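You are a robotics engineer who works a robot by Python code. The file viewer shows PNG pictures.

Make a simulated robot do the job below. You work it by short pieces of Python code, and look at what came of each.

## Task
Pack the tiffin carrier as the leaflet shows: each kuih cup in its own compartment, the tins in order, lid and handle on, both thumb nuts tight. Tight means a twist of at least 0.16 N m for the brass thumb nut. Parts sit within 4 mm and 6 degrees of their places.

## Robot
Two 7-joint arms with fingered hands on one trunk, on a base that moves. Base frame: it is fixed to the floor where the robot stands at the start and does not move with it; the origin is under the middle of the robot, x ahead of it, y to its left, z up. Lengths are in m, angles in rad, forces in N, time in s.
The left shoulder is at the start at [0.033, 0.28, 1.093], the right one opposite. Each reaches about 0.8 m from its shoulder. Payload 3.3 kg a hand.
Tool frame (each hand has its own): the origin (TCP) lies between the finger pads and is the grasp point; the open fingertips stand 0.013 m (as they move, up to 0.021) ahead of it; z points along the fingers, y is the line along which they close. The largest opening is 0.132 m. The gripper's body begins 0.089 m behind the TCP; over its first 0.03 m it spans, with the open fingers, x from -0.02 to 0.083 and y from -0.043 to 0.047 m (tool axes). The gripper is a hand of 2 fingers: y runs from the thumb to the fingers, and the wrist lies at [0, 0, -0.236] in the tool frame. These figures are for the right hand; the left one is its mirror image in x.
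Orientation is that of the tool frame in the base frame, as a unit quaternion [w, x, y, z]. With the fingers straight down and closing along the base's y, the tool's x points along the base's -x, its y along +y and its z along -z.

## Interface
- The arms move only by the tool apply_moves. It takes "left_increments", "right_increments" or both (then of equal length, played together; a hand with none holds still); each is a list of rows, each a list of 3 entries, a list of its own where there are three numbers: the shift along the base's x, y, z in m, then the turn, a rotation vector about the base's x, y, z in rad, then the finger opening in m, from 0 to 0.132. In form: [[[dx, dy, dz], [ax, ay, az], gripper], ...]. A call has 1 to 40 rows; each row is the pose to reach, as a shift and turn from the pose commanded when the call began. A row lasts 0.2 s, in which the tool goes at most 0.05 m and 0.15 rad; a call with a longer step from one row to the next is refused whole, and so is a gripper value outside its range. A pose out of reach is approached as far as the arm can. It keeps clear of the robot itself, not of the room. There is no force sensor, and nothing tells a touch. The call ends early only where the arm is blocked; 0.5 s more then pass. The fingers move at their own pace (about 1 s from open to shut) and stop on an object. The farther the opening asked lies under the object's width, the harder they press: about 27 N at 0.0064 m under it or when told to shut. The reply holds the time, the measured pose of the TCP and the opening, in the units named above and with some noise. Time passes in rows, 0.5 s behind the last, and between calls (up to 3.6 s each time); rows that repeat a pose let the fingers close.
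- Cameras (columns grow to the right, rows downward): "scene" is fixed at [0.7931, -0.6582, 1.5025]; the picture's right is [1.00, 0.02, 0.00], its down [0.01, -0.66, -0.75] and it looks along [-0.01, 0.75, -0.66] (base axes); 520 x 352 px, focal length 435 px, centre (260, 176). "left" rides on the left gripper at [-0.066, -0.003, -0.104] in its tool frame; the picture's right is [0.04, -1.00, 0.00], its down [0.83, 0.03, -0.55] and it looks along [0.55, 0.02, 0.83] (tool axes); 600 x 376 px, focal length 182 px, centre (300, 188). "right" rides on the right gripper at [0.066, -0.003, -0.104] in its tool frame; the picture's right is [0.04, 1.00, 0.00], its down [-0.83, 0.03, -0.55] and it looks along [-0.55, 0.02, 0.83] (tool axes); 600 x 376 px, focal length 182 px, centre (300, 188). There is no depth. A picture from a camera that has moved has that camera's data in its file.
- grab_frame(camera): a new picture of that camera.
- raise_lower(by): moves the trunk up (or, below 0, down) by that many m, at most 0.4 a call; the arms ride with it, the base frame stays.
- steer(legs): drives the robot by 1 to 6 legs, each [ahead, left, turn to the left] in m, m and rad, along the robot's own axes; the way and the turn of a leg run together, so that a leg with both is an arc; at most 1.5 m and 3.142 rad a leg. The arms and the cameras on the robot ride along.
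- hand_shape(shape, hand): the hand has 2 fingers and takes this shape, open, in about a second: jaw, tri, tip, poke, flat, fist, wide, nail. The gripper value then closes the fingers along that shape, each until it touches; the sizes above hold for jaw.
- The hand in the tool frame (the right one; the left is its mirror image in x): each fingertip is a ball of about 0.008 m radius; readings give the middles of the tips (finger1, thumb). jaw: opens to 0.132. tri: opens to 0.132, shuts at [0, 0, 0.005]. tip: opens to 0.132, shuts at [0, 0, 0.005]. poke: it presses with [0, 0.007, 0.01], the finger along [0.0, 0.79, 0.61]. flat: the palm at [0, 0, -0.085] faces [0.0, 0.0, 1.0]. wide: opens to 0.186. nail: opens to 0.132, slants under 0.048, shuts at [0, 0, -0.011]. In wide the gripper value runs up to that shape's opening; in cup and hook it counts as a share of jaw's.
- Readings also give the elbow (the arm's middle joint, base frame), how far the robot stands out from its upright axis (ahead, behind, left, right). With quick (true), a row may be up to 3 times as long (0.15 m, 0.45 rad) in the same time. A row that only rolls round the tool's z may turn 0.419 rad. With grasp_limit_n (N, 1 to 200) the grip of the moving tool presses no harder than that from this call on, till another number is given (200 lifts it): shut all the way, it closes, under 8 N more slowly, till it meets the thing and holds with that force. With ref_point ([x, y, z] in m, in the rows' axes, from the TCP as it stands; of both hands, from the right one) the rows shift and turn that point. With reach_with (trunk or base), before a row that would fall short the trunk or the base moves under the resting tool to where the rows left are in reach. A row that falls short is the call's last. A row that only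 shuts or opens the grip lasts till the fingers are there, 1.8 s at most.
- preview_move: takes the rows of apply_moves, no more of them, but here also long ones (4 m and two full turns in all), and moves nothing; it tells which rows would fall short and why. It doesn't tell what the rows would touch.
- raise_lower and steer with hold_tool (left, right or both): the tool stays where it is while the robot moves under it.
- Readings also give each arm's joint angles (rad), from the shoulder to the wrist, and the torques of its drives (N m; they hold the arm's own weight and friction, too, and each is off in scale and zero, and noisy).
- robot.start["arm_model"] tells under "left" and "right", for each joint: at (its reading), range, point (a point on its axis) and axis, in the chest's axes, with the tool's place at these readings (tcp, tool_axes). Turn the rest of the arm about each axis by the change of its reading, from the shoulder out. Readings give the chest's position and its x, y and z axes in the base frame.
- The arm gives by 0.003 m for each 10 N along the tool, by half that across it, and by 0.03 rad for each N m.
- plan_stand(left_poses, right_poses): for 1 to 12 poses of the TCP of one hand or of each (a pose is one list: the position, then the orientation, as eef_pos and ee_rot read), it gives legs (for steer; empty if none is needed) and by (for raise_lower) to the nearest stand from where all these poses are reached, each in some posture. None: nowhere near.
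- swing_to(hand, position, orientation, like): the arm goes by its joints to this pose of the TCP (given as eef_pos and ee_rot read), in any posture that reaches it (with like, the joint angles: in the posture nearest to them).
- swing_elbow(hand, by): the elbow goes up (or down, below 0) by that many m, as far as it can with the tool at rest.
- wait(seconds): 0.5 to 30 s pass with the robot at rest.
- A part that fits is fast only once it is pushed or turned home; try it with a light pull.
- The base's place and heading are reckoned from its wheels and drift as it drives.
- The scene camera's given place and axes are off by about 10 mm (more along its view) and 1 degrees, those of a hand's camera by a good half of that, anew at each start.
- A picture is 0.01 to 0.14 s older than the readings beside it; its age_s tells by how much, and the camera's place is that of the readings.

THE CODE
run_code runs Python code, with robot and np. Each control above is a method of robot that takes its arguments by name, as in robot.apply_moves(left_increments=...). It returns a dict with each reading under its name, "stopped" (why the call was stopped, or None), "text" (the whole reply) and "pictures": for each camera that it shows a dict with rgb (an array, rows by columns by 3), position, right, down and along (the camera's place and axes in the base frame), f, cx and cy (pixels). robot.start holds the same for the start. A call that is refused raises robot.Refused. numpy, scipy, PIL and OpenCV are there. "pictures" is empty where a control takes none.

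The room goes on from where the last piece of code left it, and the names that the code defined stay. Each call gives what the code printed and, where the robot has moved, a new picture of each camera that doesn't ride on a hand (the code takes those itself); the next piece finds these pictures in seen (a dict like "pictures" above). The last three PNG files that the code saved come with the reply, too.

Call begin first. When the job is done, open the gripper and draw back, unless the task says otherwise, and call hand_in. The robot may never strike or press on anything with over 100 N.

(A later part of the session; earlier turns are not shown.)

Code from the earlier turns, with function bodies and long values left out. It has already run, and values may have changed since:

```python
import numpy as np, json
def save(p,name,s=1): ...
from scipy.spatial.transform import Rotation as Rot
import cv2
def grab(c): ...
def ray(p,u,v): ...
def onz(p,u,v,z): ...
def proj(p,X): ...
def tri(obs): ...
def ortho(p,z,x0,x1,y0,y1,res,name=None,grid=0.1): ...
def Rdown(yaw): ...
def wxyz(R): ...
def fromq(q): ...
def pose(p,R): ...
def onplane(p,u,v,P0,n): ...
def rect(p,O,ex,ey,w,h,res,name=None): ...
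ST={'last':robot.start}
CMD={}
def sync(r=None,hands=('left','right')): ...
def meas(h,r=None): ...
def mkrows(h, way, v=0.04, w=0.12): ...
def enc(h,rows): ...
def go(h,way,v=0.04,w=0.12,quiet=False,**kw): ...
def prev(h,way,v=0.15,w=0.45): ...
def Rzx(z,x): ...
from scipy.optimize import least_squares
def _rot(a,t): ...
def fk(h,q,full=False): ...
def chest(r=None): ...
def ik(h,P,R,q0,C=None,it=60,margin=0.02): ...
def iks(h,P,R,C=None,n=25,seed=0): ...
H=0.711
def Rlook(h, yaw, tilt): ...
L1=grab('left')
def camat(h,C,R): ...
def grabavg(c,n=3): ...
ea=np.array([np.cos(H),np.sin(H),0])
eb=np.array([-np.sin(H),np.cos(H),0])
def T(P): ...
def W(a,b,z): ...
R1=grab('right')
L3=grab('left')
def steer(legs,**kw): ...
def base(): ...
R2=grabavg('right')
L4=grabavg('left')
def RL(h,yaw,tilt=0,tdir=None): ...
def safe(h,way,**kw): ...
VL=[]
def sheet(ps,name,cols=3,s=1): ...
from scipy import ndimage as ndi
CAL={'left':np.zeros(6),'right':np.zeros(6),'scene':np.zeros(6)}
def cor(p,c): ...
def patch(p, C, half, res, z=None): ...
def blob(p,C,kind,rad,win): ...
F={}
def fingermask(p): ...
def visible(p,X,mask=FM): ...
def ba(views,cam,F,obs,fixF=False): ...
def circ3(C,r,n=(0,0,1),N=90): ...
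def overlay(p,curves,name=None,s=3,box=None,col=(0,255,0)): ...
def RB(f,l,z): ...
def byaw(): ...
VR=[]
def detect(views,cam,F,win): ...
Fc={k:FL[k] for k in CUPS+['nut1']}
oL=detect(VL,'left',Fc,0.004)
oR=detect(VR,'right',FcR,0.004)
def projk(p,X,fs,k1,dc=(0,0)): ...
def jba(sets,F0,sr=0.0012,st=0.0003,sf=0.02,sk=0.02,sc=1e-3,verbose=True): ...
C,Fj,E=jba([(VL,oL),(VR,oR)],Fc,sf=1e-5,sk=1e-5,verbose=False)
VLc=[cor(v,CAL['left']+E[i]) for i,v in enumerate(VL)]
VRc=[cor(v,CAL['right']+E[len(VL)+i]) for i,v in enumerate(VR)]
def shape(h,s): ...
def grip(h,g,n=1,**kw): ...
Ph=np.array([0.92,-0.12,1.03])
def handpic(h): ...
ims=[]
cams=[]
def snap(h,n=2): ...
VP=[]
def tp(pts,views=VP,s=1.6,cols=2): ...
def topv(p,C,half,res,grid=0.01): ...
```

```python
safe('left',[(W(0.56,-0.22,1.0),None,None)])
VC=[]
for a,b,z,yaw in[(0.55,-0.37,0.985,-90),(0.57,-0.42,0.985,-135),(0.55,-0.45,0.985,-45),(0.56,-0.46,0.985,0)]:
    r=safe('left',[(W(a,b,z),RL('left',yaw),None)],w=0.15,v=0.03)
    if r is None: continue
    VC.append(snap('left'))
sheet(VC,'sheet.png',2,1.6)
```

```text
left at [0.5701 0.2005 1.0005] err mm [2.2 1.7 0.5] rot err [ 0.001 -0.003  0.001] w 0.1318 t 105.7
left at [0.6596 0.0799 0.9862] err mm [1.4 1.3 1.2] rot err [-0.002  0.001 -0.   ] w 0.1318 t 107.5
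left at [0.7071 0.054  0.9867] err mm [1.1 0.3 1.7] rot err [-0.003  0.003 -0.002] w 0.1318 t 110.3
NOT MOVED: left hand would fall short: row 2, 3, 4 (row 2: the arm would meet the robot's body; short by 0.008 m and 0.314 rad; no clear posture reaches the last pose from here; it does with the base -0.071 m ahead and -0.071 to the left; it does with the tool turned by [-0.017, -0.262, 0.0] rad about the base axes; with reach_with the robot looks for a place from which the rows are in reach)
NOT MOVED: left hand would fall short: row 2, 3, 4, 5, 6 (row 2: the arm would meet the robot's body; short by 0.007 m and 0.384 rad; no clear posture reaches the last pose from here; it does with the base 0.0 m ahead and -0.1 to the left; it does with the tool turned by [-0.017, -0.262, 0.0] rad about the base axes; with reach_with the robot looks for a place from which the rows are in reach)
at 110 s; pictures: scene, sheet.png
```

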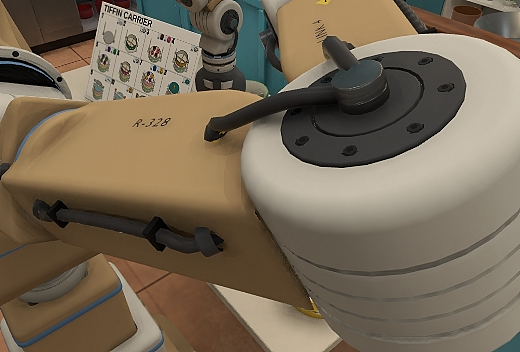

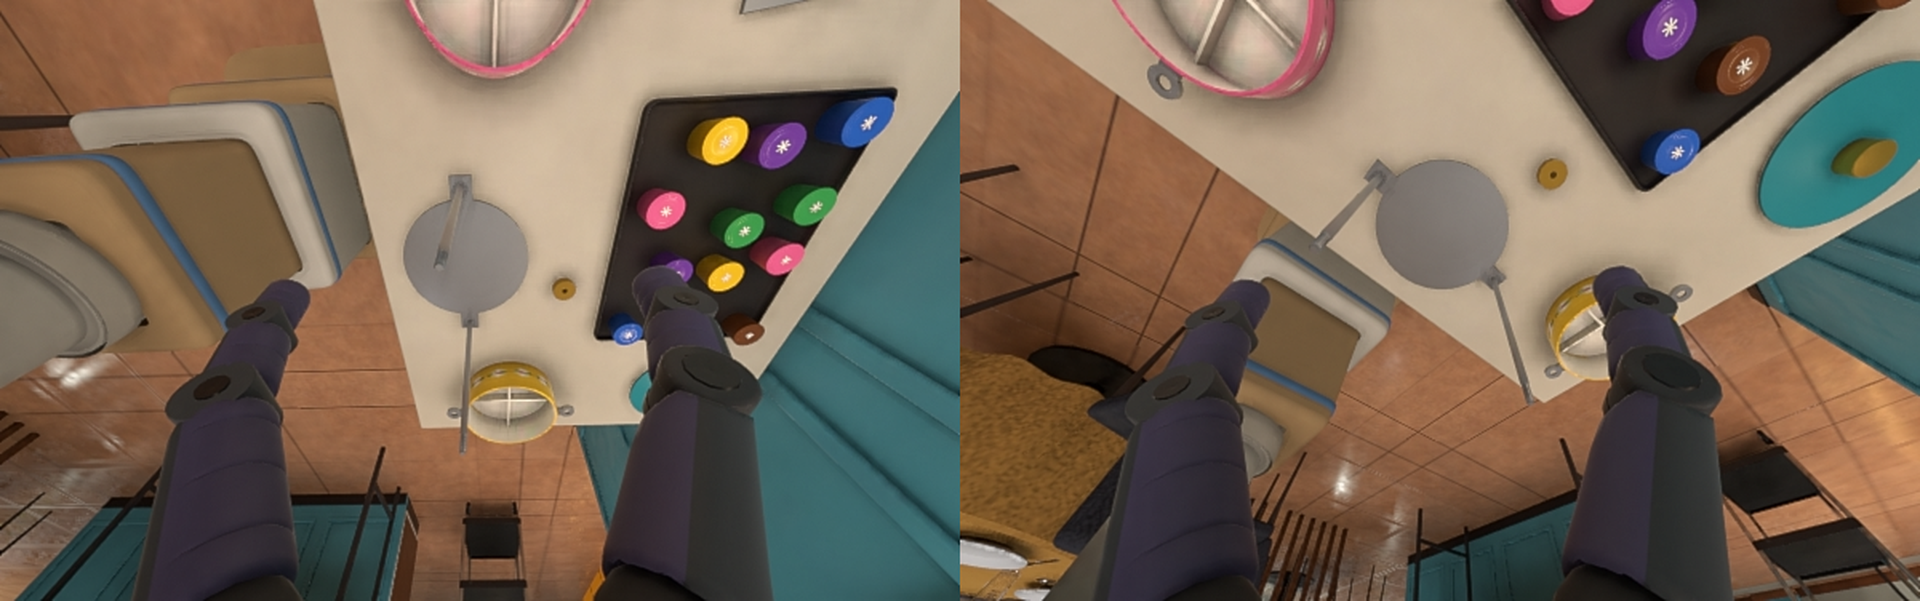

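```python
def crops(views,X,half=14,s=9,curves=None,mask=None):
    out=[]
    for i,p in enumerate(views):
        if not visible(p,X,mask): continue
        u,v=proj(p,X);u0,v0=int(round(u))-half,int(round(v))-half
        im=overlay(p,curves if curves is not None else [],s=s)
        im=np.pad(im,((half*s,half*s),(half*s,half*s),(0,0)))[(v0+half)*s:(v0+3*half)*s,(u0+half)*s:(u0+3*half)*s].copy()
        cv2.putText(im,'%d:%d,%d'%(i,u0,v0),(2,12),0,0.45,(255,255,0),1);out.append(im)
    return out
def tr(o): 
    X,er=tri(o);print(T(X),np.abs(er).max());return X
rLt=tr([(VC[0],440/1.6,266/1.6),(VC[1],(1316-960)/1.6,247/1.6),(VP[0],226/1.6,286/1.6)])
rRt=tr([(VC[0],463/1.6,450/1.6),(VC[1],(1530-960)/1.6,400/1.6),(VLc[0],103.5,90.5),(VRc[0],280,120)])
rLb=tr([(VC[0],460/1.6,188/1.6),(VC[1],(1376-960)/1.6,177/1.6),(VP[0],334/1.6,211/1.6),(VP[1],(1235-960)/1.6,239/1.6)])
rRb=tr([(VC[0],470/1.6,320/1.6),(VC[1],(1494-960)/1.6,277/1.6),(VP[0],192/1.6,215/1.6),(VP[1],(1010-960)/1.6,245/1.6)])
AV=VC+VP+VLc+VRc
sheet(crops(AV,rLt,curves=[circ3(rLt,0.003)])[:14]+crops(AV,rRt,curves=[circ3(rRt,0.003)])[:14],'c.png',7)
```

```text
[ 0.5354 -0.3755  0.9426] 1.2
[ 0.535  -0.5477  0.944 ] 1.4
[ 0.5344 -0.3737  0.7669] 1.2
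[ 0.5344 -0.5497  0.763 ] 5.7
at 110 s; pictures: c.png
```

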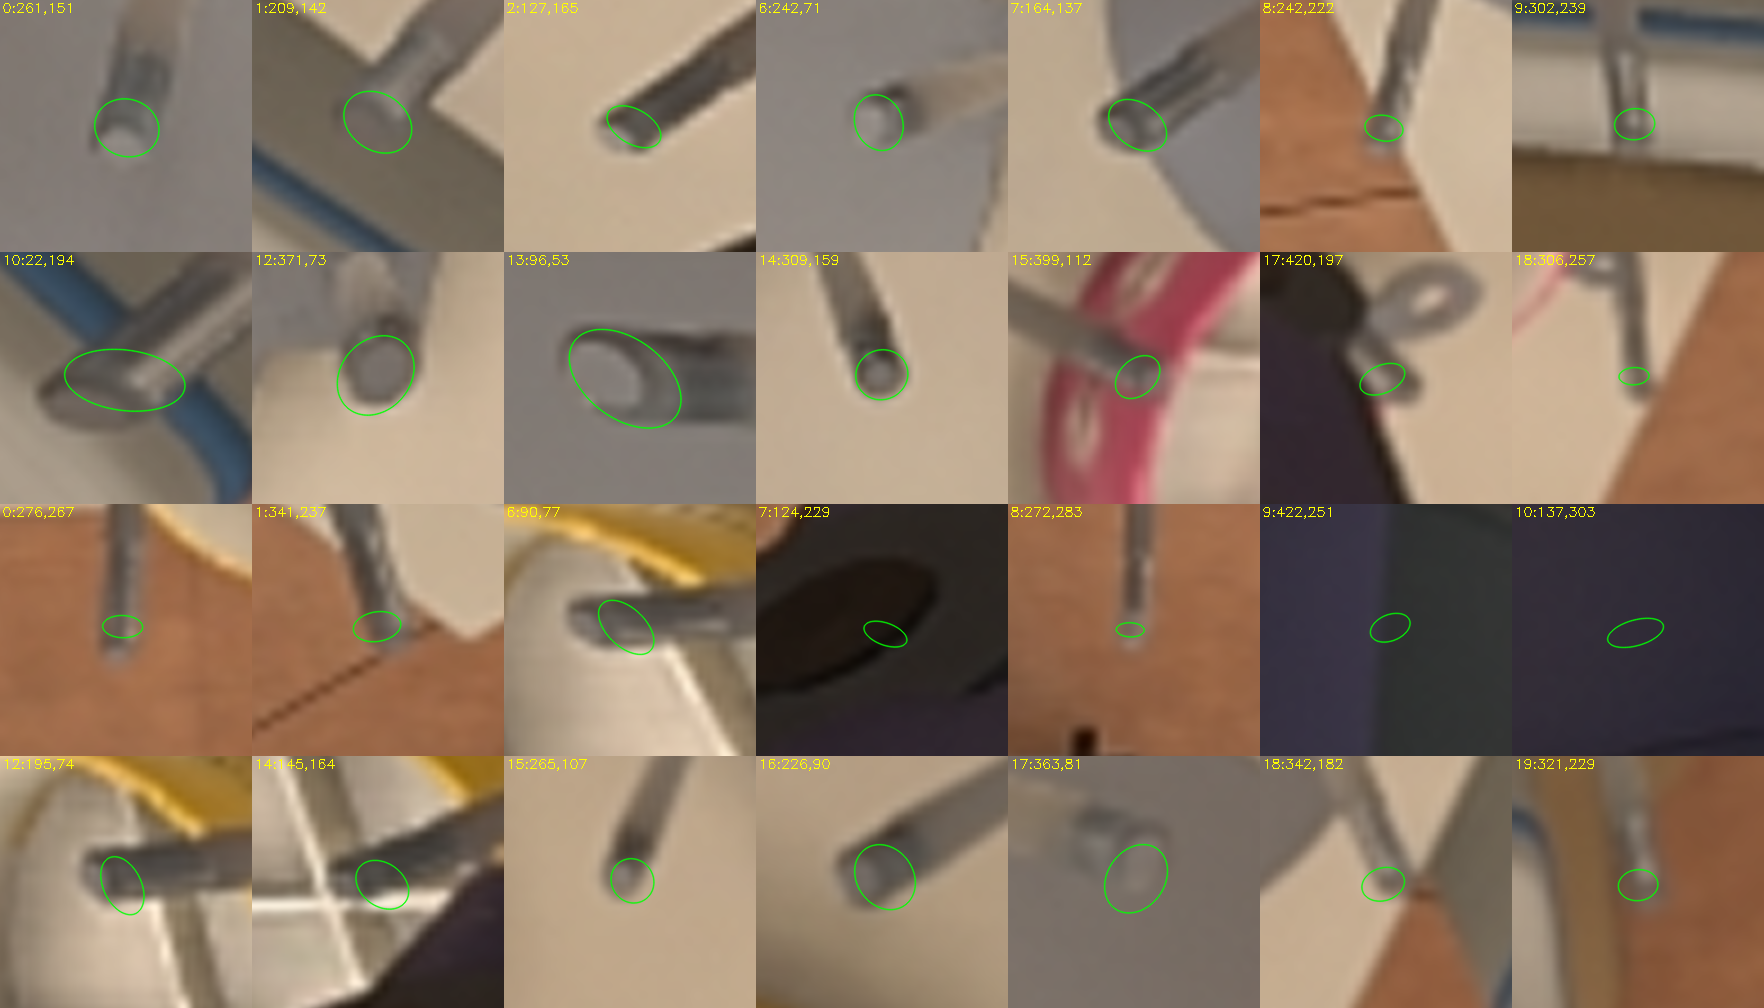

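```python
rLt=tr([(AV[i],u,v) for i,u,v in[(0,274.8,166.4),(2,140.1,179.8),(6,255.2,85),(7,177.1,151.8),(8,255.3,238.4),(10,31.4,210.7),(12,384.8,86.8),(13,107.4,66.3),(14,322.8,172.9),(17,435.9,212.3),(18,320.2,272.7)]])
rRt=tr([(AV[i],u,v) for i,u,v in[(0,288.9,283.8),(1,356.8,253),(6,99.8,90.1),(8,285.7,298.4),(12,206.1,87.3),(15,278.6,120.8),(16,238.4,104),(17,377.8,94.2),(19,335.8,245)]])
print(np.linalg.norm(rLt-rRt))
def feat(p,name):
    c=p.setdefault('_f',{})
    if name not in c:
        im=np.asarray(p['rgb']).astype(np.float32);r,g,b=im[...,0],im[...,1],im[...,2];s=r+g+b+15
        f={'pink':lambda:(r-g)/s*600,'green':lambda:(g-r)/s*900,'yellow':lambda:(r+g-2*b)/s*350,'teal':lambda:(g+b-2*r)/s*300,'lum':lambda:s/3,'grey':lambda:-(r-b)/s*1200,
           'brass':lambda:(r+g-2*b)/s*350,'dark':lambda:-s/3,'fpink':lambda:r-g,'fgreen':lambda:g-r*0.9-0*b,'fyellow':lambda:(r+g)/2-b,'fteal':lambda:(g+b)/2-r}[name]()
        c[name]=f
    return c[name]
def samp(f,uv): return ndi.map_coordinates(f,[uv[...,1]-0.5,uv[...,0]-0.5],order=1,mode='nearest')
def dark_mask(p):
    if '_dm' not in p:
        im=np.asarray(p['rgb']).astype(np.float32);r,g,b=im[...,0],im[...,1],im[...,2]
        m=(im.max(2)<78)&(b>g-9)&(r>g-6)&(r<b+22)
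        m=ndi.binary_opening(m,iterations=2);lab,n=ndi.label(m);keep=np.unique(np.r_[lab[-3,80:240],lab[-3,360:490]]);keep=keep[keep>0]
        m=ndi.binary_fill_holes(np.isin(lab,keep));p['_dm']=ndi.binary_dilation(m,iterations=4)
    return p['_dm']
def efit(views,model,x0,sig,wins=(8,4,2,1.5),thr=4,verbose=True,mask=True):
    # model(x,p)-> list of (X[n,3],Xout[n,3],feature,kind) ; kind 'edge': feature falls toward Xout ; 'ridge'
    x=np.array(x0,float);x0=x.copy();sig=np.array(sig,float)
    for w in wins:
        M=[]
        for vi,p in enumerate(views):
            for ci,(X,Xo,fn,kind) in enumerate(model(x,p)):
                uv=proj(p,X);n=Xo(p,uv) if callable(Xo) else None
                if n is None:
                    t=proj(p,X+Xo[0]*1e-4)-uv;n=np.stack([-t[:,1],t[:,0]],1);n/=np.linalg.norm(n,axis=1)[:,None]+1e-12
                    n*=np.sign(((proj(p,X+Xo[1]*1e-4)-uv)*n).sum(1))[:,None]
                ok=(uv[:,0]>4)&(uv[:,0]<2*p['cx']-4)&(uv[:,1]>4)&(uv[:,1]<2*p['cy']-4)&((X-p['position'])@p['along']>0.02)
                if len(Xo)>2 and Xo[2] is not None: ok&=Xo[2]
                if mask and p['cx']==300: ok&=~dark_mask(p)[np.clip(uv[:,1].astype(int),0,375),np.clip(uv[:,0].astype(int),0,599)]
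                s=np.arange(-w-4,w+4.01,0.25);pr=samp(feat(p,fn),uv[:,None]+s[None,:,None]*n[:,None])
                d=-ndi.gaussian_filter1d(pr,2.5,1,order=1)*4 if kind=='edge' else -ndi.gaussian_filter1d(pr,4,1,order=2)*32
                dd=np.where(np.abs(s)<=w,d,-1e9);j=dd.argmax(1);i=np.arange(len(j));a,b,c=d[i,j-1],d[i,j],d[i,j+1]
                ok&=(b>thr)&(b>=a)&(b>=c);off=s[j]+0.25*0.5*(a-c)/(a-2*b+c-1e-9)
                M.append((vi,ci,ok,uv+off[:,None]*n,n))
        def res(y,raw=False):
            ms=[model(x0+y*sig,p) for p in views]
            r=[((proj(views[vi],ms[vi][ci][0])-U)*n).sum(1)[ok] for vi,ci,ok,U,n in M]
            return r if raw else np.r_[np.concatenate(r)/0.3,y]
        s=least_squares(res,(x-x0)/sig,loss='cauchy' if w<5 else 'soft_l1');x=x0+s.x*sig
    r=res(s.x,True);allr=np.concatenate(r)
    info=dict(n=len(allr),med=float(np.median(np.abs(allr))) if len(allr) else 9,inl=int((np.abs(allr)<0.6).sum()),M=M)
    if verbose: print('fit n',info['n'],'inl',info['inl'],'med px %.2f'%info['med'],[(len(k),round(float(np.median(k)),2)) for k in r if len(k)] if verbose>1 else '')
    return x,info
TH=np.linspace(0,2*np.pi,72,endpoint=False)
def frame(x):
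    # x: a,b,z,yaw(from +a),tilt about a, tilt about b -> origin, matrix
    return W(*x[:3]),(Rot.from_rotvec(x[4]*ea+x[5]*eb)*Rot.from_euler('z',H+x[3])).as_matrix()
def ring(O,M,c,r,sign,fn,th=TH,sel=None,p=None):
    rad=np.stack([np.cos(th),np.sin(th),0*th],1)@M.T;tan=np.stack([-np.sin(th),np.cos(th),0*th],1)@M.T
    X=O+M@np.array(c)+r*rad;ok=None
    if sel is not None:
        d=p['position']-X;cs=(d*rad).sum(1)/np.linalg.norm(d,axis=1);ok=sel(cs)
    return (X,(tan,sign*rad,ok),fn,'edge')
TIN=dict(ro=0.070,ri=0.067,ear=0.0875,ez=-0.007,dz=-0.0306,er=0.0108)
def tinmodel(col,dims=False,div=True,ears=True):
    def m(x,p):
        O,M=frame(x);D=dict(zip(TIN,x[6:])) if dims else TIN
        out=[ring(O,M,(0,0,0),D['ro'],1,'f'+col,sel=lambda c:c<-0.05,p=p),ring(O,M,(0,0,0),D['ri'],-1,'f'+col,p=p,sel=lambda c:c>-0.25)]
        if div:
            s=np.r_[np.linspace(-0.06,-0.006,12),np.linspace(0.006,0.06,12)]
            for i in(0,1):
                X=O+s[:,None]*M[:,i]+D['dz']*M[:,2];d=p['position']-X;Y=X+d*(-D['dz']/(d@M[:,2]))[:,None]
                out.append((X,(M[:,i],M[:,1-i],np.linalg.norm(Y-O,axis=1)<0.062),'lum','ridge'))
        if ears:
            for sg in(1,-1):
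                th=np.linspace(-2.0,2.0,14)+(0 if sg>0 else np.pi)
                out.append(ring(O,M,(sg*D['ear'],0,D['ez']),D['er'],1,'grey',th,sel=lambda c:c<0.1,p=p))
        return out
    return m
def tincurves(x):
    O,M=frame(x);n=M[:,2];D=TIN
    cs=[circ3(O,D['ro'],n),circ3(O,D['ri'],n)]+[np.array([O+D['dz']*n-0.067*M[:,i],O+D['dz']*n+0.067*M[:,i]]) for i in(0,1)]
    for sg in(1,-1): cs+=[circ3(O+sg*D['ear']*M[:,0]+D['ez']*n,r,n) for r in(0.005,D['er'])]
    return cs
x,info=efit(VP,tinmodel('pink',True),[0.5728,-0.2162,0.806,-0.05,0,0]+list(TIN.values()),[.01,.01,.01,.1,1e-5,1e-5]+[.003]*6,wins=(3,2,1.5),verbose=2)
print(x);TIN=dict(zip(TIN,x[6:]))
for p in VP:
    print(efit([p],tinmodel('pink'),x[:6],[.01,.01,.01,.1,.05,.05],wins=(3,2,1.5))[0])
sheet([overlay(p,tincurves(x),box=(200,40,420,260),s=4) for p in VP],'o.png',2)
```

```text
[ 0.535  -0.3754  0.9455] 0.9
[ 0.5346 -0.5487  0.9467] 1.1
0.17326299629272443
fit n 626 inl 502 med px 0.24 [(45, -0.66), (38, -0.65), (22, -0.59), (24, -0.37), (12, -0.34), (10, 0.06), (49, -0.13), (33, -0.1), (22, 0.1), (24, -0.02), (12, -0.09), (14, -0.25), (57, -0.14), (29, 0.05), (24, 0.25), (24, 0.16), (11, 0.12), (10, -0.26), (70, 0.69), (26, 0.2), (24, -0.42), (24, 0.0), (11, 0.39), (11, 0.62)]
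[ 0.5726 -0.2168  0.8081 -0.0468 -0.     -0.      0.0699  0.0669  0.0871
 -0.0094 -0.0319  0.0104]
fit n 151 inl 131 med px 0.11 
[ 0.573  -0.2155  0.8113 -0.0504 -0.      0.0191]
fit n 154 inl 150 med px 0.08 
[ 0.5727 -0.2169  0.808  -0.0488 -0.0031 -0.0039]
fit n 155 inl 155 med px 0.07 
[ 0.5725 -0.2168  0.8083 -0.0476 -0.0037  0.001 ]
fit n 168 inl 163 med px 0.07 
[ 0.5726 -0.2166  0.8068 -0.0484 -0.0061  0.0001]
at 110 s; pictures: o.png
```

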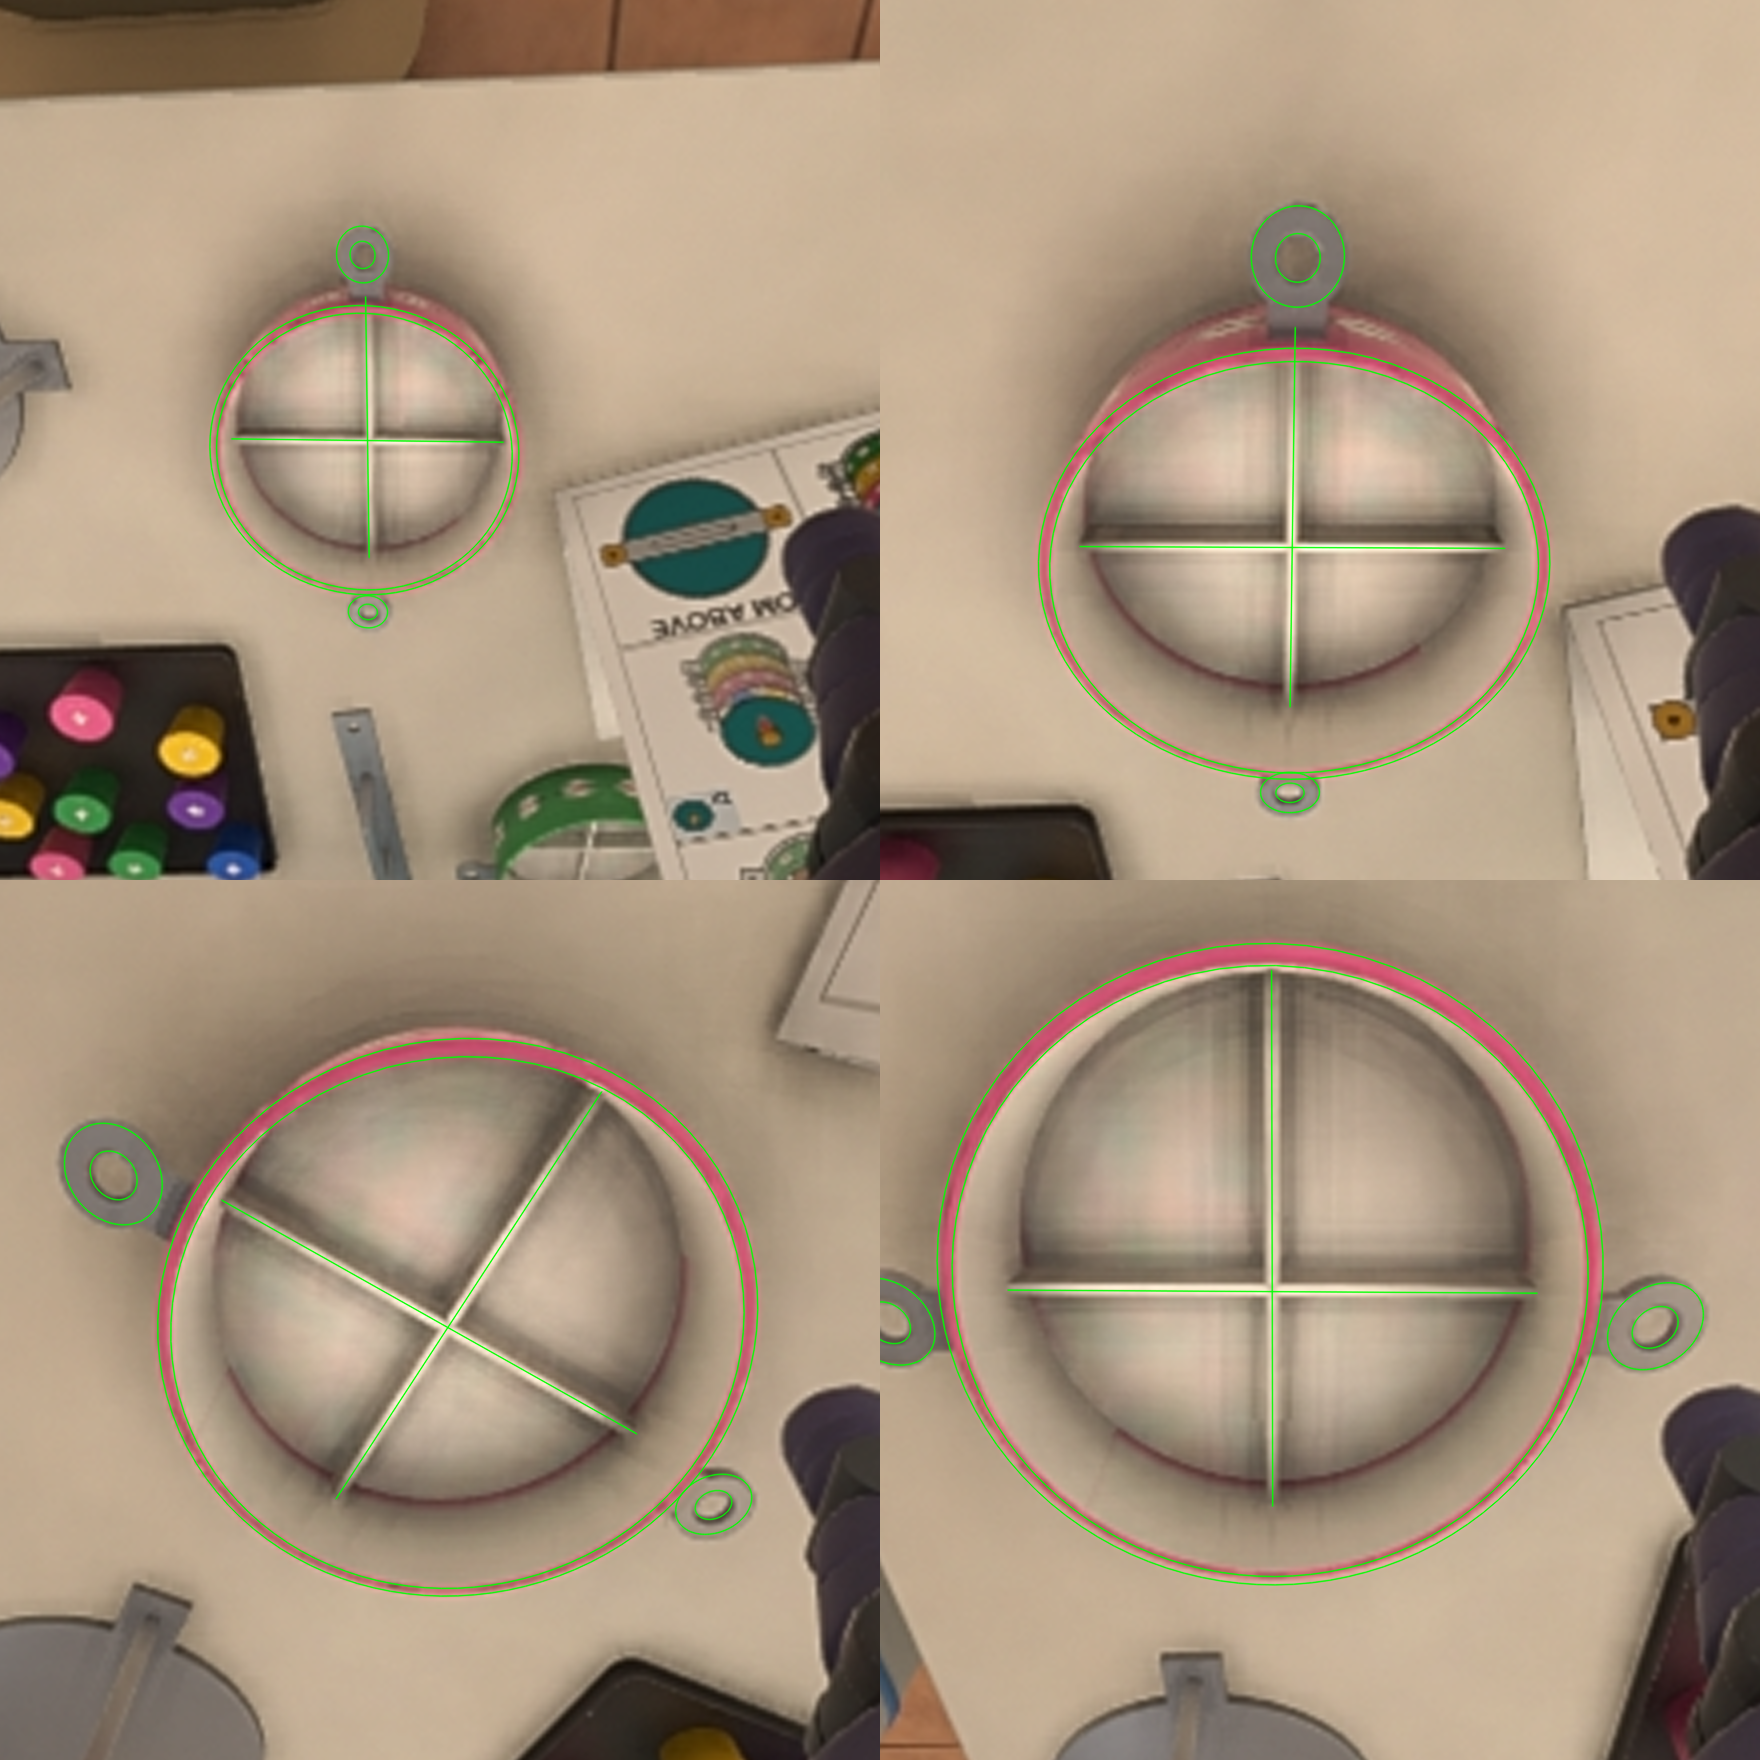

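```python
PINK=x[:6].copy()
def m_disc(x,p):
    O=W(x[0],x[1],0);M=np.eye(3)
    return [ring(O,M,(0,0,x[2]),x[3],1,'grey',sel=lambda c:c<0,p=p),ring(O,M,(0,0,x[4]),x[3],1,'grey',sel=lambda c:c>0.15,p=p)]
xd,_=efit(AV,m_disc,[0.535,-0.462,0.762,0.074,0.758],[.005]*5,wins=(3,2,1.5));print('disc',xd)
def m_bot(x,p):
    O=W(x[0],x[1],0);M=np.eye(3)
    return [ring(O,M,(0,0,x[2]),0.0699,1,'fpink',sel=lambda c:c>0.25,p=p)]
print('tin bottom',efit(AV,m_bot,[PINK[0],PINK[1],0.758],[1e-4,1e-4,.005],wins=(3,2,1.5))[0])
def m_floor(x,p):
    O=W(x[0],x[1],0);r=ring(O,np.eye(3),(0,0,x[2]),0.0669,1,'dark',sel=lambda c:c<-0.15,p=p);return [r[:3]+('ridge',)]
print('floor',efit(VP,m_floor,[PINK[0],PINK[1],0.762],[1e-4,1e-4,.005],wins=(3,2,1.5),thr=2)[0])
def m_cup(fn):
    def m(x,p):
        O=W(x[0],x[1],0);M=np.eye(3);th=TH[::3]
        return [ring(O,M,(0,0,x[2]),x[3],1,fn,th,sel=lambda c:c<-0.05,p=p),ring(O,M,(0,0,x[4]),x[5],1,fn,th,sel=lambda c:c>0.25,p=p)]
    return m
for k,fn in(('pink2','fpink'),('yellow1','fyellow')):
    t=T(F[k]);print(k,t,efit(AV,m_cup(fn),[t[0],t[1],t[2],0.017,0.762,0.016],[.002,.002,.003,.003,.005,.003],wins=(2,1.5))[0])
t=T(F['nut1']);print('nut',t,efit(AV,m_cup('fyellow'),[t[0],t[1],t[2],0.012,0.759,0.012],[.002,.002,.003,.003,.005,.003],wins=(2,1.5))[0])
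YEL,_=efit(VRc[:4]+VLc[:1],tinmodel('yellow'),[0.59,-0.70,0.808,0.05,0,0],[.02,.02,.002,.2,1e-5,1e-5],wins=(8,5,3,2));print(YEL)
GRN,_=efit([VLc[1],VLc[5],VLc[7]],tinmodel('green'),[0.89,-0.07,0.808,1.55,0,0],[.02,.02,.002,.2,1e-5,1e-5],wins=(8,5,3,2));print(GRN)
sheet([overlay(VRc[0],tincurves(YEL),s=2),overlay(VLc[1],tincurves(GRN),s=2),overlay(VLc[5],tincurves(GRN),s=2),overlay(VP[3],[circ3(W(xd[0],xd[1],xd[2]),xd[3]),np.array([rLt,rLt-[0,0,0.184]]),np.array([rRt,rRt-[0,0,0.184]])],s=2)],'o.png',2,0.8)
```

```text
fit n 1273 inl 988 med px 0.30 
disc [ 0.5346 -0.4624  0.7611  0.0737  0.7621]
fit n 193 inl 185 med px 0.15 
tin bottom [ 0.5735 -0.2167  0.7616]
fit n 171 inl 123 med px 0.30 
floor [ 0.5735 -0.2174  0.7641]
fit n 248 inl 234 med px 0.08 
pink2 [ 0.7376 -0.3995  0.7919] [ 0.7376 -0.3995  0.7917  0.0185  0.7635  0.0156]
fit n 327 inl 315 med px 0.11 
yellow1 [ 0.7702 -0.34    0.7922] [ 0.7705 -0.3401  0.7914  0.0184  0.7639  0.0155]
fit n 409 inl 369 med px 0.16 
nut [ 0.655  -0.5001  0.7727] [ 0.6549 -0.5002  0.7721  0.0127  0.7627  0.011 ]
fit n 635 inl 524 med px 0.28 
[ 0.5889 -0.7021  0.8087 -0.0026 -0.     -0.    ]
fit n 317 inl 247 med px 0.22 
[ 0.8893 -0.0761  0.8102  1.5322  0.     -0.    ]
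at 110 s; pictures: o.png
```

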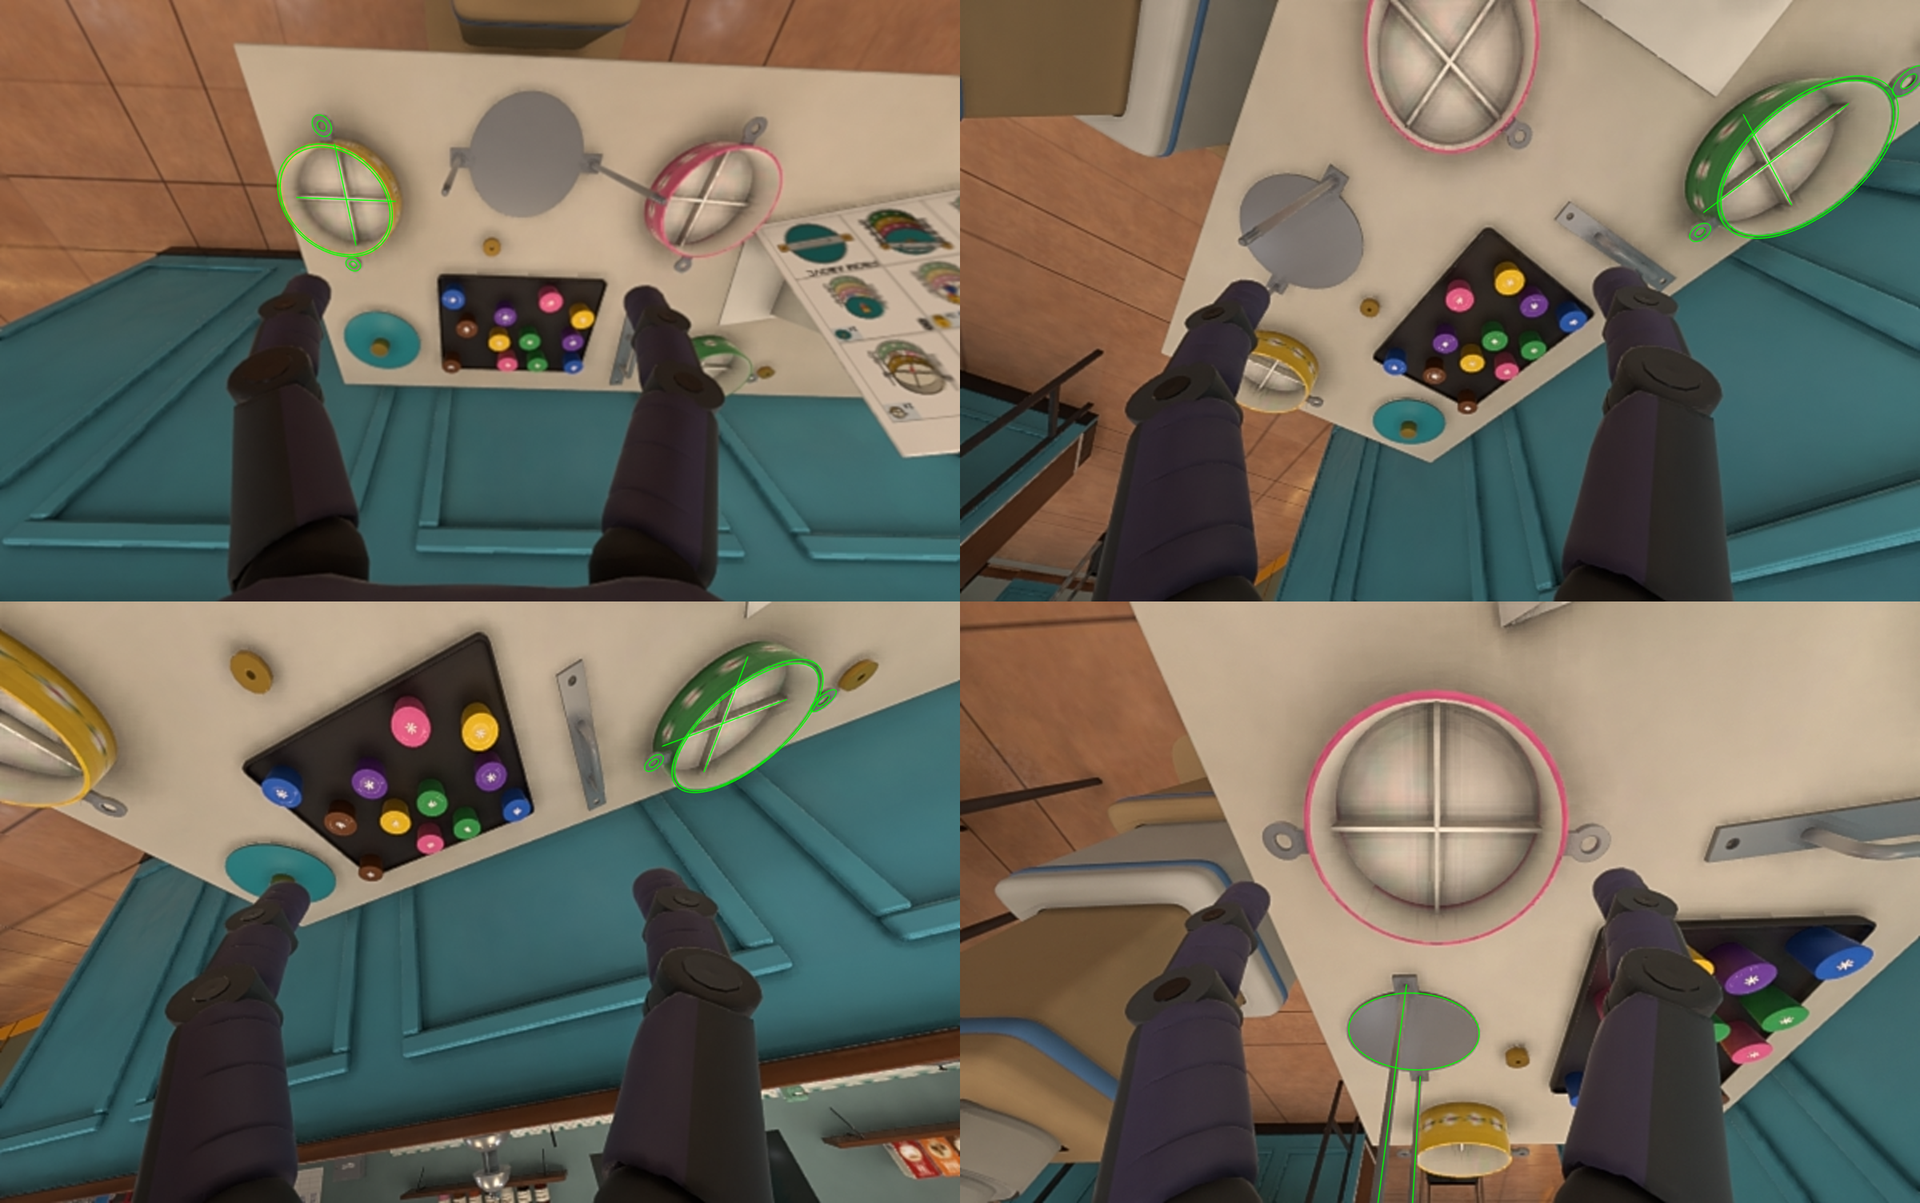

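```python
R1c=cor(R1,CAL['right']);L3c=cor(L3,CAL['left']);R2c=cor(R2,CAL['right']);L4c=cor(L4,CAL['left'])
print('legs',T(onz(R1c,406/2,228/2,0)),T(onz(L3c,340/2,220/2,0)),T(onz(R1c,757/2,239/2,0)),T(onz(L3c,703/2,199/2,0)))
tr([(R1c,585/2,80/2),(L3c,430/2,8/2)])
for u,v in[(540,100),(545,135),(560,152),(590,159),(690,161),(715,155),(733,135),(743,100)]: print(T(onz(R1c,u/2,v/2,0.2))[:2],end=' ')
print()
print('table corners',T(onz(L4c,170/2,108/2,0.76)),T(onz(R2c,378/2,166/2,0.76)),T(onz(R2c,453/2,464/2,0.76)),T(onz(L3c,872/2,225/2,0.76)))
print('leaflet TR');tr([(L4c,805/2,453/2),(R2c,926/2,514/2),(VLc[0],484,266)])
print('leaflet TL');tr([(L3c,790/2,497/2),(cor(L1,CAL['left']),1052/2.5,654/2.5)])
print('wall');tr([(L4c,738/2,596/2),(R2c,810/2,660/2)]);tr([(L4c,400/2,601/2),(R2c,527/2,612/2)])
print(ST['last']['text'])
```

```text
legs [ 0.4915 -0.7395  0.    ] [ 0.4851 -0.7383  0.    ] [0.4827 0.4591 0.    ] [0.4771 0.4558 0.    ]
[ 0.1229 -0.1191  0.5219] 1.2
[ 0.1379 -0.2402] [ 0.2084 -0.2314] [ 0.2437 -0.1943] [ 0.2564 -0.1165] [0.2511 0.1452] [0.2354 0.2077] [0.1907 0.244 ] [0.1196 0.2512] 
table corners [ 0.4288 -0.794   0.76  ] [ 0.4291 -0.7975  0.76  ] [ 0.9882 -0.7995  0.76  ] [0.4152 0.5019 0.76  ]
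leaflet TR
[ 0.7572 -0.0823  1.0225] 0.6
leaflet TL
[0.648  0.3303 1.0243] 1.2
wall
[ 1.0663 -0.1159  1.0442] 11.7
[ 1.0394 -0.5992  1.0256] 0.2
time_s: 110.3
left_eef_pos: [0.7071, 0.054, 0.9867]
left_ee_rot: [-0.002, -0.68, 0.734, 0.0]
left_gripper_width: 0.1318
left_shape: jaw
left_fingertips: [[0.0001, 0.0743, 0.0044], [0.0005, -0.0756, 0.0052]]
left_joint angles: [1.829, -0.284, -1.983, 1.168, -1.21, 0.407, -0.89]
left_joint torques: [13.47, 2.16, 3.83, -2.0, -0.05, 0.03, 0.02]
left_elbow: [0.511, 0.1203, 1.344]
right_eef_pos: [0.8664, -0.3336, 1.0787]
right_ee_rot: [0.002, -0.349, 0.937, -0.001]
right_gripper_width: 0.1321
right_shape: jaw
right_fingertips: [[0.0001, 0.0735, 0.0058], [0.0, -0.0744, 0.0054]]
right_joint angles: [2.684, 1.18, -2.41, 2.393, -1.463, 0.394, 1.077]
right_joint torques: [5.94, -7.48, 3.74, -1.69, 0.02, 0.04, -0.01]
right_elbow: [0.842, -0.539, 1.3908]
left joints allow a turn about the tool's z of: [0.175, -4.014]
trunk travel left (down, up): [-0.569, 0.192]
robot x, y, heading: [0.412, -0.1963, 0.718]
stands out: [0.465, 0.296, 0.342, 0.616]
chest position: [0.4172, -0.1977, 1.2862]
chest axes: [[0.751, 0.6602, -0.0113], [-0.6602, 0.7511, 0.0023], [0.01, 0.0057, 0.9999]]
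at 110 s; pictures: none, as the robot has not moved
```

```python
LEG=np.array([0.488,-0.739])
def gobase(a,b,thd,turnfirst=False,**kw):
    a0,b0,t0=base();th=np.radians(thd)
    assert a<=0.235 and np.hypot(a-LEG[0],b-LEG[1])>0.365
    def tl(t): 
        da,db=a-a0,b-b0;return [da*np.cos(t)+db*np.sin(t),-da*np.sin(t)+db*np.cos(t),0]
    legs=[[0,0,th-t0],tl(th)] if turnfirst else [tl(t0),[0,0,th-t0]]
    legs=[l for l in legs if np.abs(l).max()>0.006]
    if legs: return steer(legs,**kw)
def lift(by,**kw):
    r=robot.raise_lower(by=float(by),**kw);ST['last']=r;sync();print('chest z',r['chest position'][2],'stopped',r['stopped'],'L',T(r['left_eef_pos']),'R',T(r['right_eef_pos']));return r
def status(h):
    r=ST['last'];print(h,'tcp',T(r[h+'_eef_pos']),'elbow',T(r[h+'_elbow']),'q',r[h+'_joint angles'],'w',r[h+'_gripper_width'])
sync()
safe('left',[(W(0.55,-0.25,1.17),RL('left',-60),None)],w=0.15);status('left')
lift(-0.08)
gobase(0.21,-0.30,-65);status('left');status('right')
```

```text
left at [0.5797 0.1673 1.1698] err mm [-0.2 -2.2 -0.2] rot err [0.003 0.006 0.005] w 0.1318 t 112.7
left tcp [ 0.5484 -0.2515  1.1698] elbow [ 0.4051 -0.084   1.4865] q [2.398, 0.267, -2.016, 1.749, -1.243, 0.735, 0.37] w 0.1318
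chest z 1.2069 stopped None L [ 0.5477 -0.2491  1.0904] R [ 0.4365 -0.8181  1.0009]
base a,b,th [ 0.2072 -0.3004] -1.131 stopped None t 118.2
left tcp [ 0.5146 -0.5659  1.089 ] elbow [ 0.6233 -0.3832  1.3851] q [2.288, 0.304, -1.817, 1.719, -1.463, 0.646, 0.311] w 0.1318
right tcp [-0.051  -0.699   1.0004] elbow [-0.2432 -0.6164  1.3119] q [2.724, 1.19, -2.431, 2.403, -1.466, 0.394, 1.073] w 0.1321
at 118 s; pictures: scene
```

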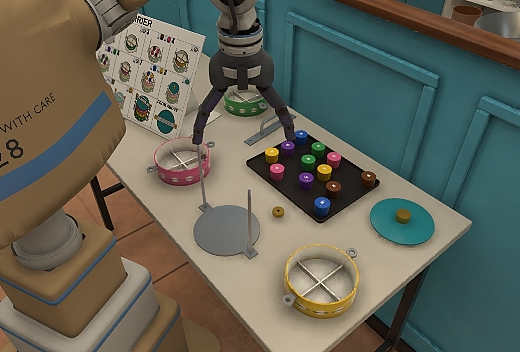

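```python
LEAF=[W(0.757,-0.082,1.0225),W(0.648,0.33,1.024),W(0.61,-0.125,0.76)]
def segd(p0,p1,q0,q1):
    t=np.linspace(0,1,25)[:,None];A=p0+t*(p1-p0);B=q0+t*(q1-q0);return np.linalg.norm(A[:,None]-B[None],axis=2).min()
def armpts(h,q=None):
    c,A=chest();q=ST['last'][h+'_joint angles'] if q is None else q;p,Rm,pts,axs=fk(h,q,True);return [c+A@pts[i] for i in(1,3,4,5)]+[c+A@p]
def clear(h,q=None):
    s,el,f,w,t=armpts(h,q);out={}
    rods=[(W(0.535,b,0.76),W(0.535,b,0.95)) for b in(-0.375,-0.549)]
    for nm,obst in(('leaf',[(LEAF[0],LEAF[1]),(LEAF[0],LEAF[2])]),('rods',rods)):
        out[nm]=[round(min(segd(x,y,*o) for o in obst),3) for x,y in((s,el),(el,w),(w,t))]
    return out
way=[(W(0.72,-0.40,1.04),RL('left',-62),None),(W(0.87,-0.24,0.95),None,None),(W(0.885,-0.076,0.90),None,None),(W(0.889,-0.076,0.79),None,None)]
print(prev('left',way))
safe('left',way[:2],w=0.15);status('left');print(clear('left'))
for wp in way[2:]:
    q,e_,el=ik('left',wp[0],RL('left',-62),ST['last']['left_joint angles']);print(np.round(q,2),e_,T(el),clear('left',q))
```

```text
left hand would fall short: row 4, 5, 6, 7, 8 (row 4: joint 3, 5 at its end (1 is at the shoulder); short by 0.093 m and 0.0 rad; another posture of the arm reaches the last pose; with reach_with the robot looks for a place from which the rows are in reach)
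left fingertips at the last pose, as now bent (base frame): [[0.695, 0.453, 0.786], [0.749, 0.592, 0.786]]
NOT MOVED: left hand would fall short: row 4, 5 (row 4: joint 3, 5 at its end (1 is at the shoulder); short by 0.093 m and 0.0 rad; another posture of the arm reaches the last pose; with reach_with the robot looks for a place from which the rows are in reach)
left tcp [ 0.5146 -0.5659  1.089 ] elbow [ 0.6233 -0.3832  1.3851] q [2.288, 0.304, -1.817, 1.719, -1.463, 0.646, 0.311] w 0.1318
{'leaf': [np.float64(0.362), np.float64(0.491), np.float64(0.528)], 'rods': [np.float64(0.316), np.float64(0.38), np.float64(0.145)]}
[ 1.37  1.94 -1.52  1.31 -1.45  0.12 -0.57] 2.394671014379169e-05 [ 0.6942 -0.0148  1.2278] {'leaf': [np.float64(0.21), np.float64(0.16), np.float64(0.128)], 'rods': [np.float64(0.316), np.float64(0.476), np.float64(0.46)]}
[ 1.63  1.82 -2.18  1.19 -1.02  0.2  -0.52] 5.628019682314723e-06 [ 0.7128 -0.0387  1.1911] {'leaf': [np.float64(0.171), np.float64(0.095), np.float64(0.132)], 'rods': [np.float64(0.316), np.float64(0.442), np.float64(0.463)]}
at 118 s; pictures: scene
```

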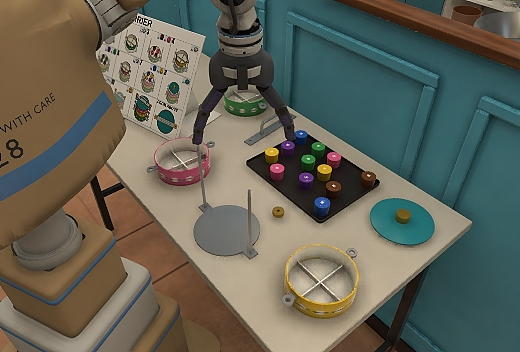

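```python
def family(h,P,R,C=None,n=60):
    sol=iks(h,P,R,C,n);sol.sort(key=lambda s:s[0][4]);out=[]
    for q,el in sol:
        if all(np.abs(q-o[0]).max()>0.25 for o in out): out.append((q,el))
    return out
for P in[W(0.72,-0.40,1.04),W(0.87,-0.24,0.95),W(0.885,-0.076,0.90),W(0.889,-0.076,0.79)]:
    print(T(P))
    for q,el in family('left',P,RL('left',-62)): print('  ',np.round(q,2),np.round(T(el),2),[float(v) for v in clear('left',q)['leaf']])
```

```text
[ 0.72 -0.4   1.04]
   [ 2.68  1.02 -2.46  2.05 -1.45  0.49  0.87] [ 0.73 -0.19  1.35] [0.321, 0.344, 0.317]
   [-0.43  2.14  0.63  2.05 -1.41  0.5   0.88] [ 0.73 -0.19  1.35] [0.324, 0.349, 0.317]
   [-0.3   2.27  0.37  2.07 -1.18  0.55  0.91] [ 0.7  -0.19  1.39] [0.342, 0.376, 0.317]
   [-0.23  2.44  0.13  2.09 -0.9   0.6   0.97] [ 0.67 -0.2   1.42] [0.356, 0.396, 0.317]
   [ 2.73 -0.02  2.48  2.12  0.36  0.65  1.24] [ 0.54 -0.33  1.46] [0.362, 0.408, 0.317]
   [ 2.57 -0.17  2.23  2.11  0.71  0.62  1.31] [ 0.52 -0.38  1.44] [0.362, 0.409, 0.317]
   [ 2.16 -0.31  1.68  2.06  1.37  0.51  1.43] [ 0.52 -0.45  1.36] [0.362, 0.409, 0.317]
[ 0.87 -0.24  0.95]
   [ 0.32  1.81 -0.43  1.59 -1.45  0.23 -0.  ] [ 0.73 -0.09  1.27] [0.25, 0.228, 0.194]
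   [ 0.1   2.   -0.49  1.66 -1.13  0.39  0.11] [ 0.72 -0.11  1.32] [0.289, 0.245, 0.194]
   [-0.09  2.18 -0.6   1.72 -0.76  0.51  0.26] [ 0.71 -0.14  1.36] [0.321, 0.253, 0.194]
   [-0.28  2.36 -0.75  1.75 -0.35  0.57  0.43] [ 0.7  -0.18  1.39] [0.341, 0.254, 0.194]
   [ 2.81  0.75  2.35  1.76 -0.25  0.58  0.47] [ 0.7  -0.19  1.39] [0.344, 0.254, 0.194]
   [-0.48  2.5  -0.91  1.76  0.07  0.59  0.61] [ 0.7  -0.23  1.39] [0.35, 0.254, 0.194]
   [2.31 0.48 1.95 1.72 0.74 0.51 0.89] [ 0.7  -0.31  1.36] [0.353, 0.254, 0.194]
   [2.1  0.44 1.79 1.67 1.08 0.41 1.03] [ 0.7  -0.34  1.32] [0.35, 0.254, 0.194]
   [1.91 0.43 1.63 1.61 1.36 0.28 1.13] [ 0.71 -0.36  1.29] [0.343, 0.254, 0.194]
[ 0.885 -0.076  0.9  ]
   [ 1.37  1.94 -1.52  1.31 -1.45  0.12 -0.57] [ 0.69 -0.01  1.23] [0.21, 0.16, 0.128]
   [ 0.92  1.98 -1.4   1.41 -1.16  0.32 -0.43] [ 0.7  -0.03  1.27] [0.251, 0.167, 0.128]
   [ 0.44  2.05 -1.31  1.5  -0.75  0.49 -0.21] [ 0.7  -0.05  1.31] [0.287, 0.171, 0.128]
   [2.95 0.98 1.81 1.56 0.02 0.59 0.2 ] [ 0.72 -0.13  1.34] [0.309, 0.171, 0.128]
   [-0.35  2.18 -1.35  1.55  0.23  0.58  0.31] [ 0.73 -0.15  1.34] [0.31, 0.171, 0.128]
   [2.41 0.93 1.74 1.5  0.72 0.5  0.57] [ 0.74 -0.2   1.32] [0.301, 0.171, 0.128]
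   [-0.81  2.21 -1.41  1.49  0.81  0.47  0.62] [ 0.75 -0.2   1.31] [0.297, 0.171, 0.128]
   [2.18 0.93 1.7  1.45 0.98 0.41 0.71] [ 0.75 -0.21  1.29] [0.289, 0.171, 0.128]
   [-1.13  2.21 -1.47  1.4   1.17  0.32  0.81] [ 0.76 -0.23  1.27] [0.278, 0.171, 0.128]
   [1.93 0.93 1.66 1.38 1.25 0.26 0.86] [ 0.76 -0.23  1.26] [0.271, 0.171, 0.128]
[ 0.889 -0.076  0.79 ]
   [-0.79  1.16  0.87  0.99 -1.43 -0.24 -0.85] [ 0.7  -0.04  1.13] [0.116, 0.069, 0.132]
   [ 1.93  1.87 -2.28  1.13 -1.18  0.08 -0.64] [ 0.71 -0.03  1.17] [0.152, 0.088, 0.132]
   [ 0.24  0.62  1.74  1.18 -1.04 -1.94 -2.23] [ 0.66 -0.16  0.99] [0.095, 0.042, 0.132]
   [ 1.43  1.8  -2.09  1.22 -0.93  0.26 -0.45] [ 0.72 -0.04  1.2 ] [0.182, 0.099, 0.132]
   [ 1.05  1.77 -1.88  1.26 -0.77  0.33 -0.33] [ 0.72 -0.05  1.22] [0.197, 0.103, 0.132]
   [ 0.58  1.77 -1.6   1.3  -0.58  0.4  -0.2 ] [ 0.73 -0.07  1.23] [0.212, 0.107, 0.132]
   [ 2.84  1.31  2.02  1.35 -0.13  0.47  0.11] [ 0.74 -0.11  1.25] [0.231, 0.113, 0.132]
   [ 0.11  0.52  1.43  1.35 -0.04 -1.88 -2.92] [ 0.64 -0.15  0.97] [0.099, 0.034, 0.132]
   [-0.48  1.85 -1.05  1.35  0.01  0.47  0.2 ] [ 0.75 -0.12  1.25] [0.233, 0.114, 0.132]
   [2.45 1.25 2.15 1.35 0.18 0.46 0.31] [ 0.75 -0.14  1.25] [0.235, 0.115, 0.132]
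   [-0.79  1.91 -0.97  1.34  0.26  0.46  0.36] [ 0.76 -0.14  1.25] [0.234, 0.116, 0.132]
   [ 0.04  0.56  1.23  1.31  0.53 -1.89  2.98] [ 0.64 -0.14  0.98] [0.092, 0.027, 0.132]
   [-1.13  1.99 -0.93  1.3   0.59  0.39  0.59] [ 0.76 -0.17  1.23] [0.229, 0.116, 0.132]
   [2.   1.16 2.21 1.3  0.59 0.39 0.59] [ 0.76 -0.17  1.23] [0.229, 0.116, 0.132]
   [ 0.02  0.61  1.12  1.24  0.86 -1.92  2.74] [ 0.65 -0.13  0.99] [0.087, 0.025, 0.132]
   [1.71 1.08 2.19 1.23 0.9  0.28 0.81] [ 0.76 -0.2   1.21] [0.217, 0.115, 0.132]
   [1.45 1.02 2.13 1.14 1.14 0.11 0.99] [ 0.76 -0.21  1.18] [0.201, 0.111, 0.132]
   [ 1.2   0.95  2.01  1.03  1.36 -0.14  1.18] [ 0.76 -0.22  1.14] [0.18, 0.106, 0.132]
at 118 s; pictures: none, as the robot has not moved
```

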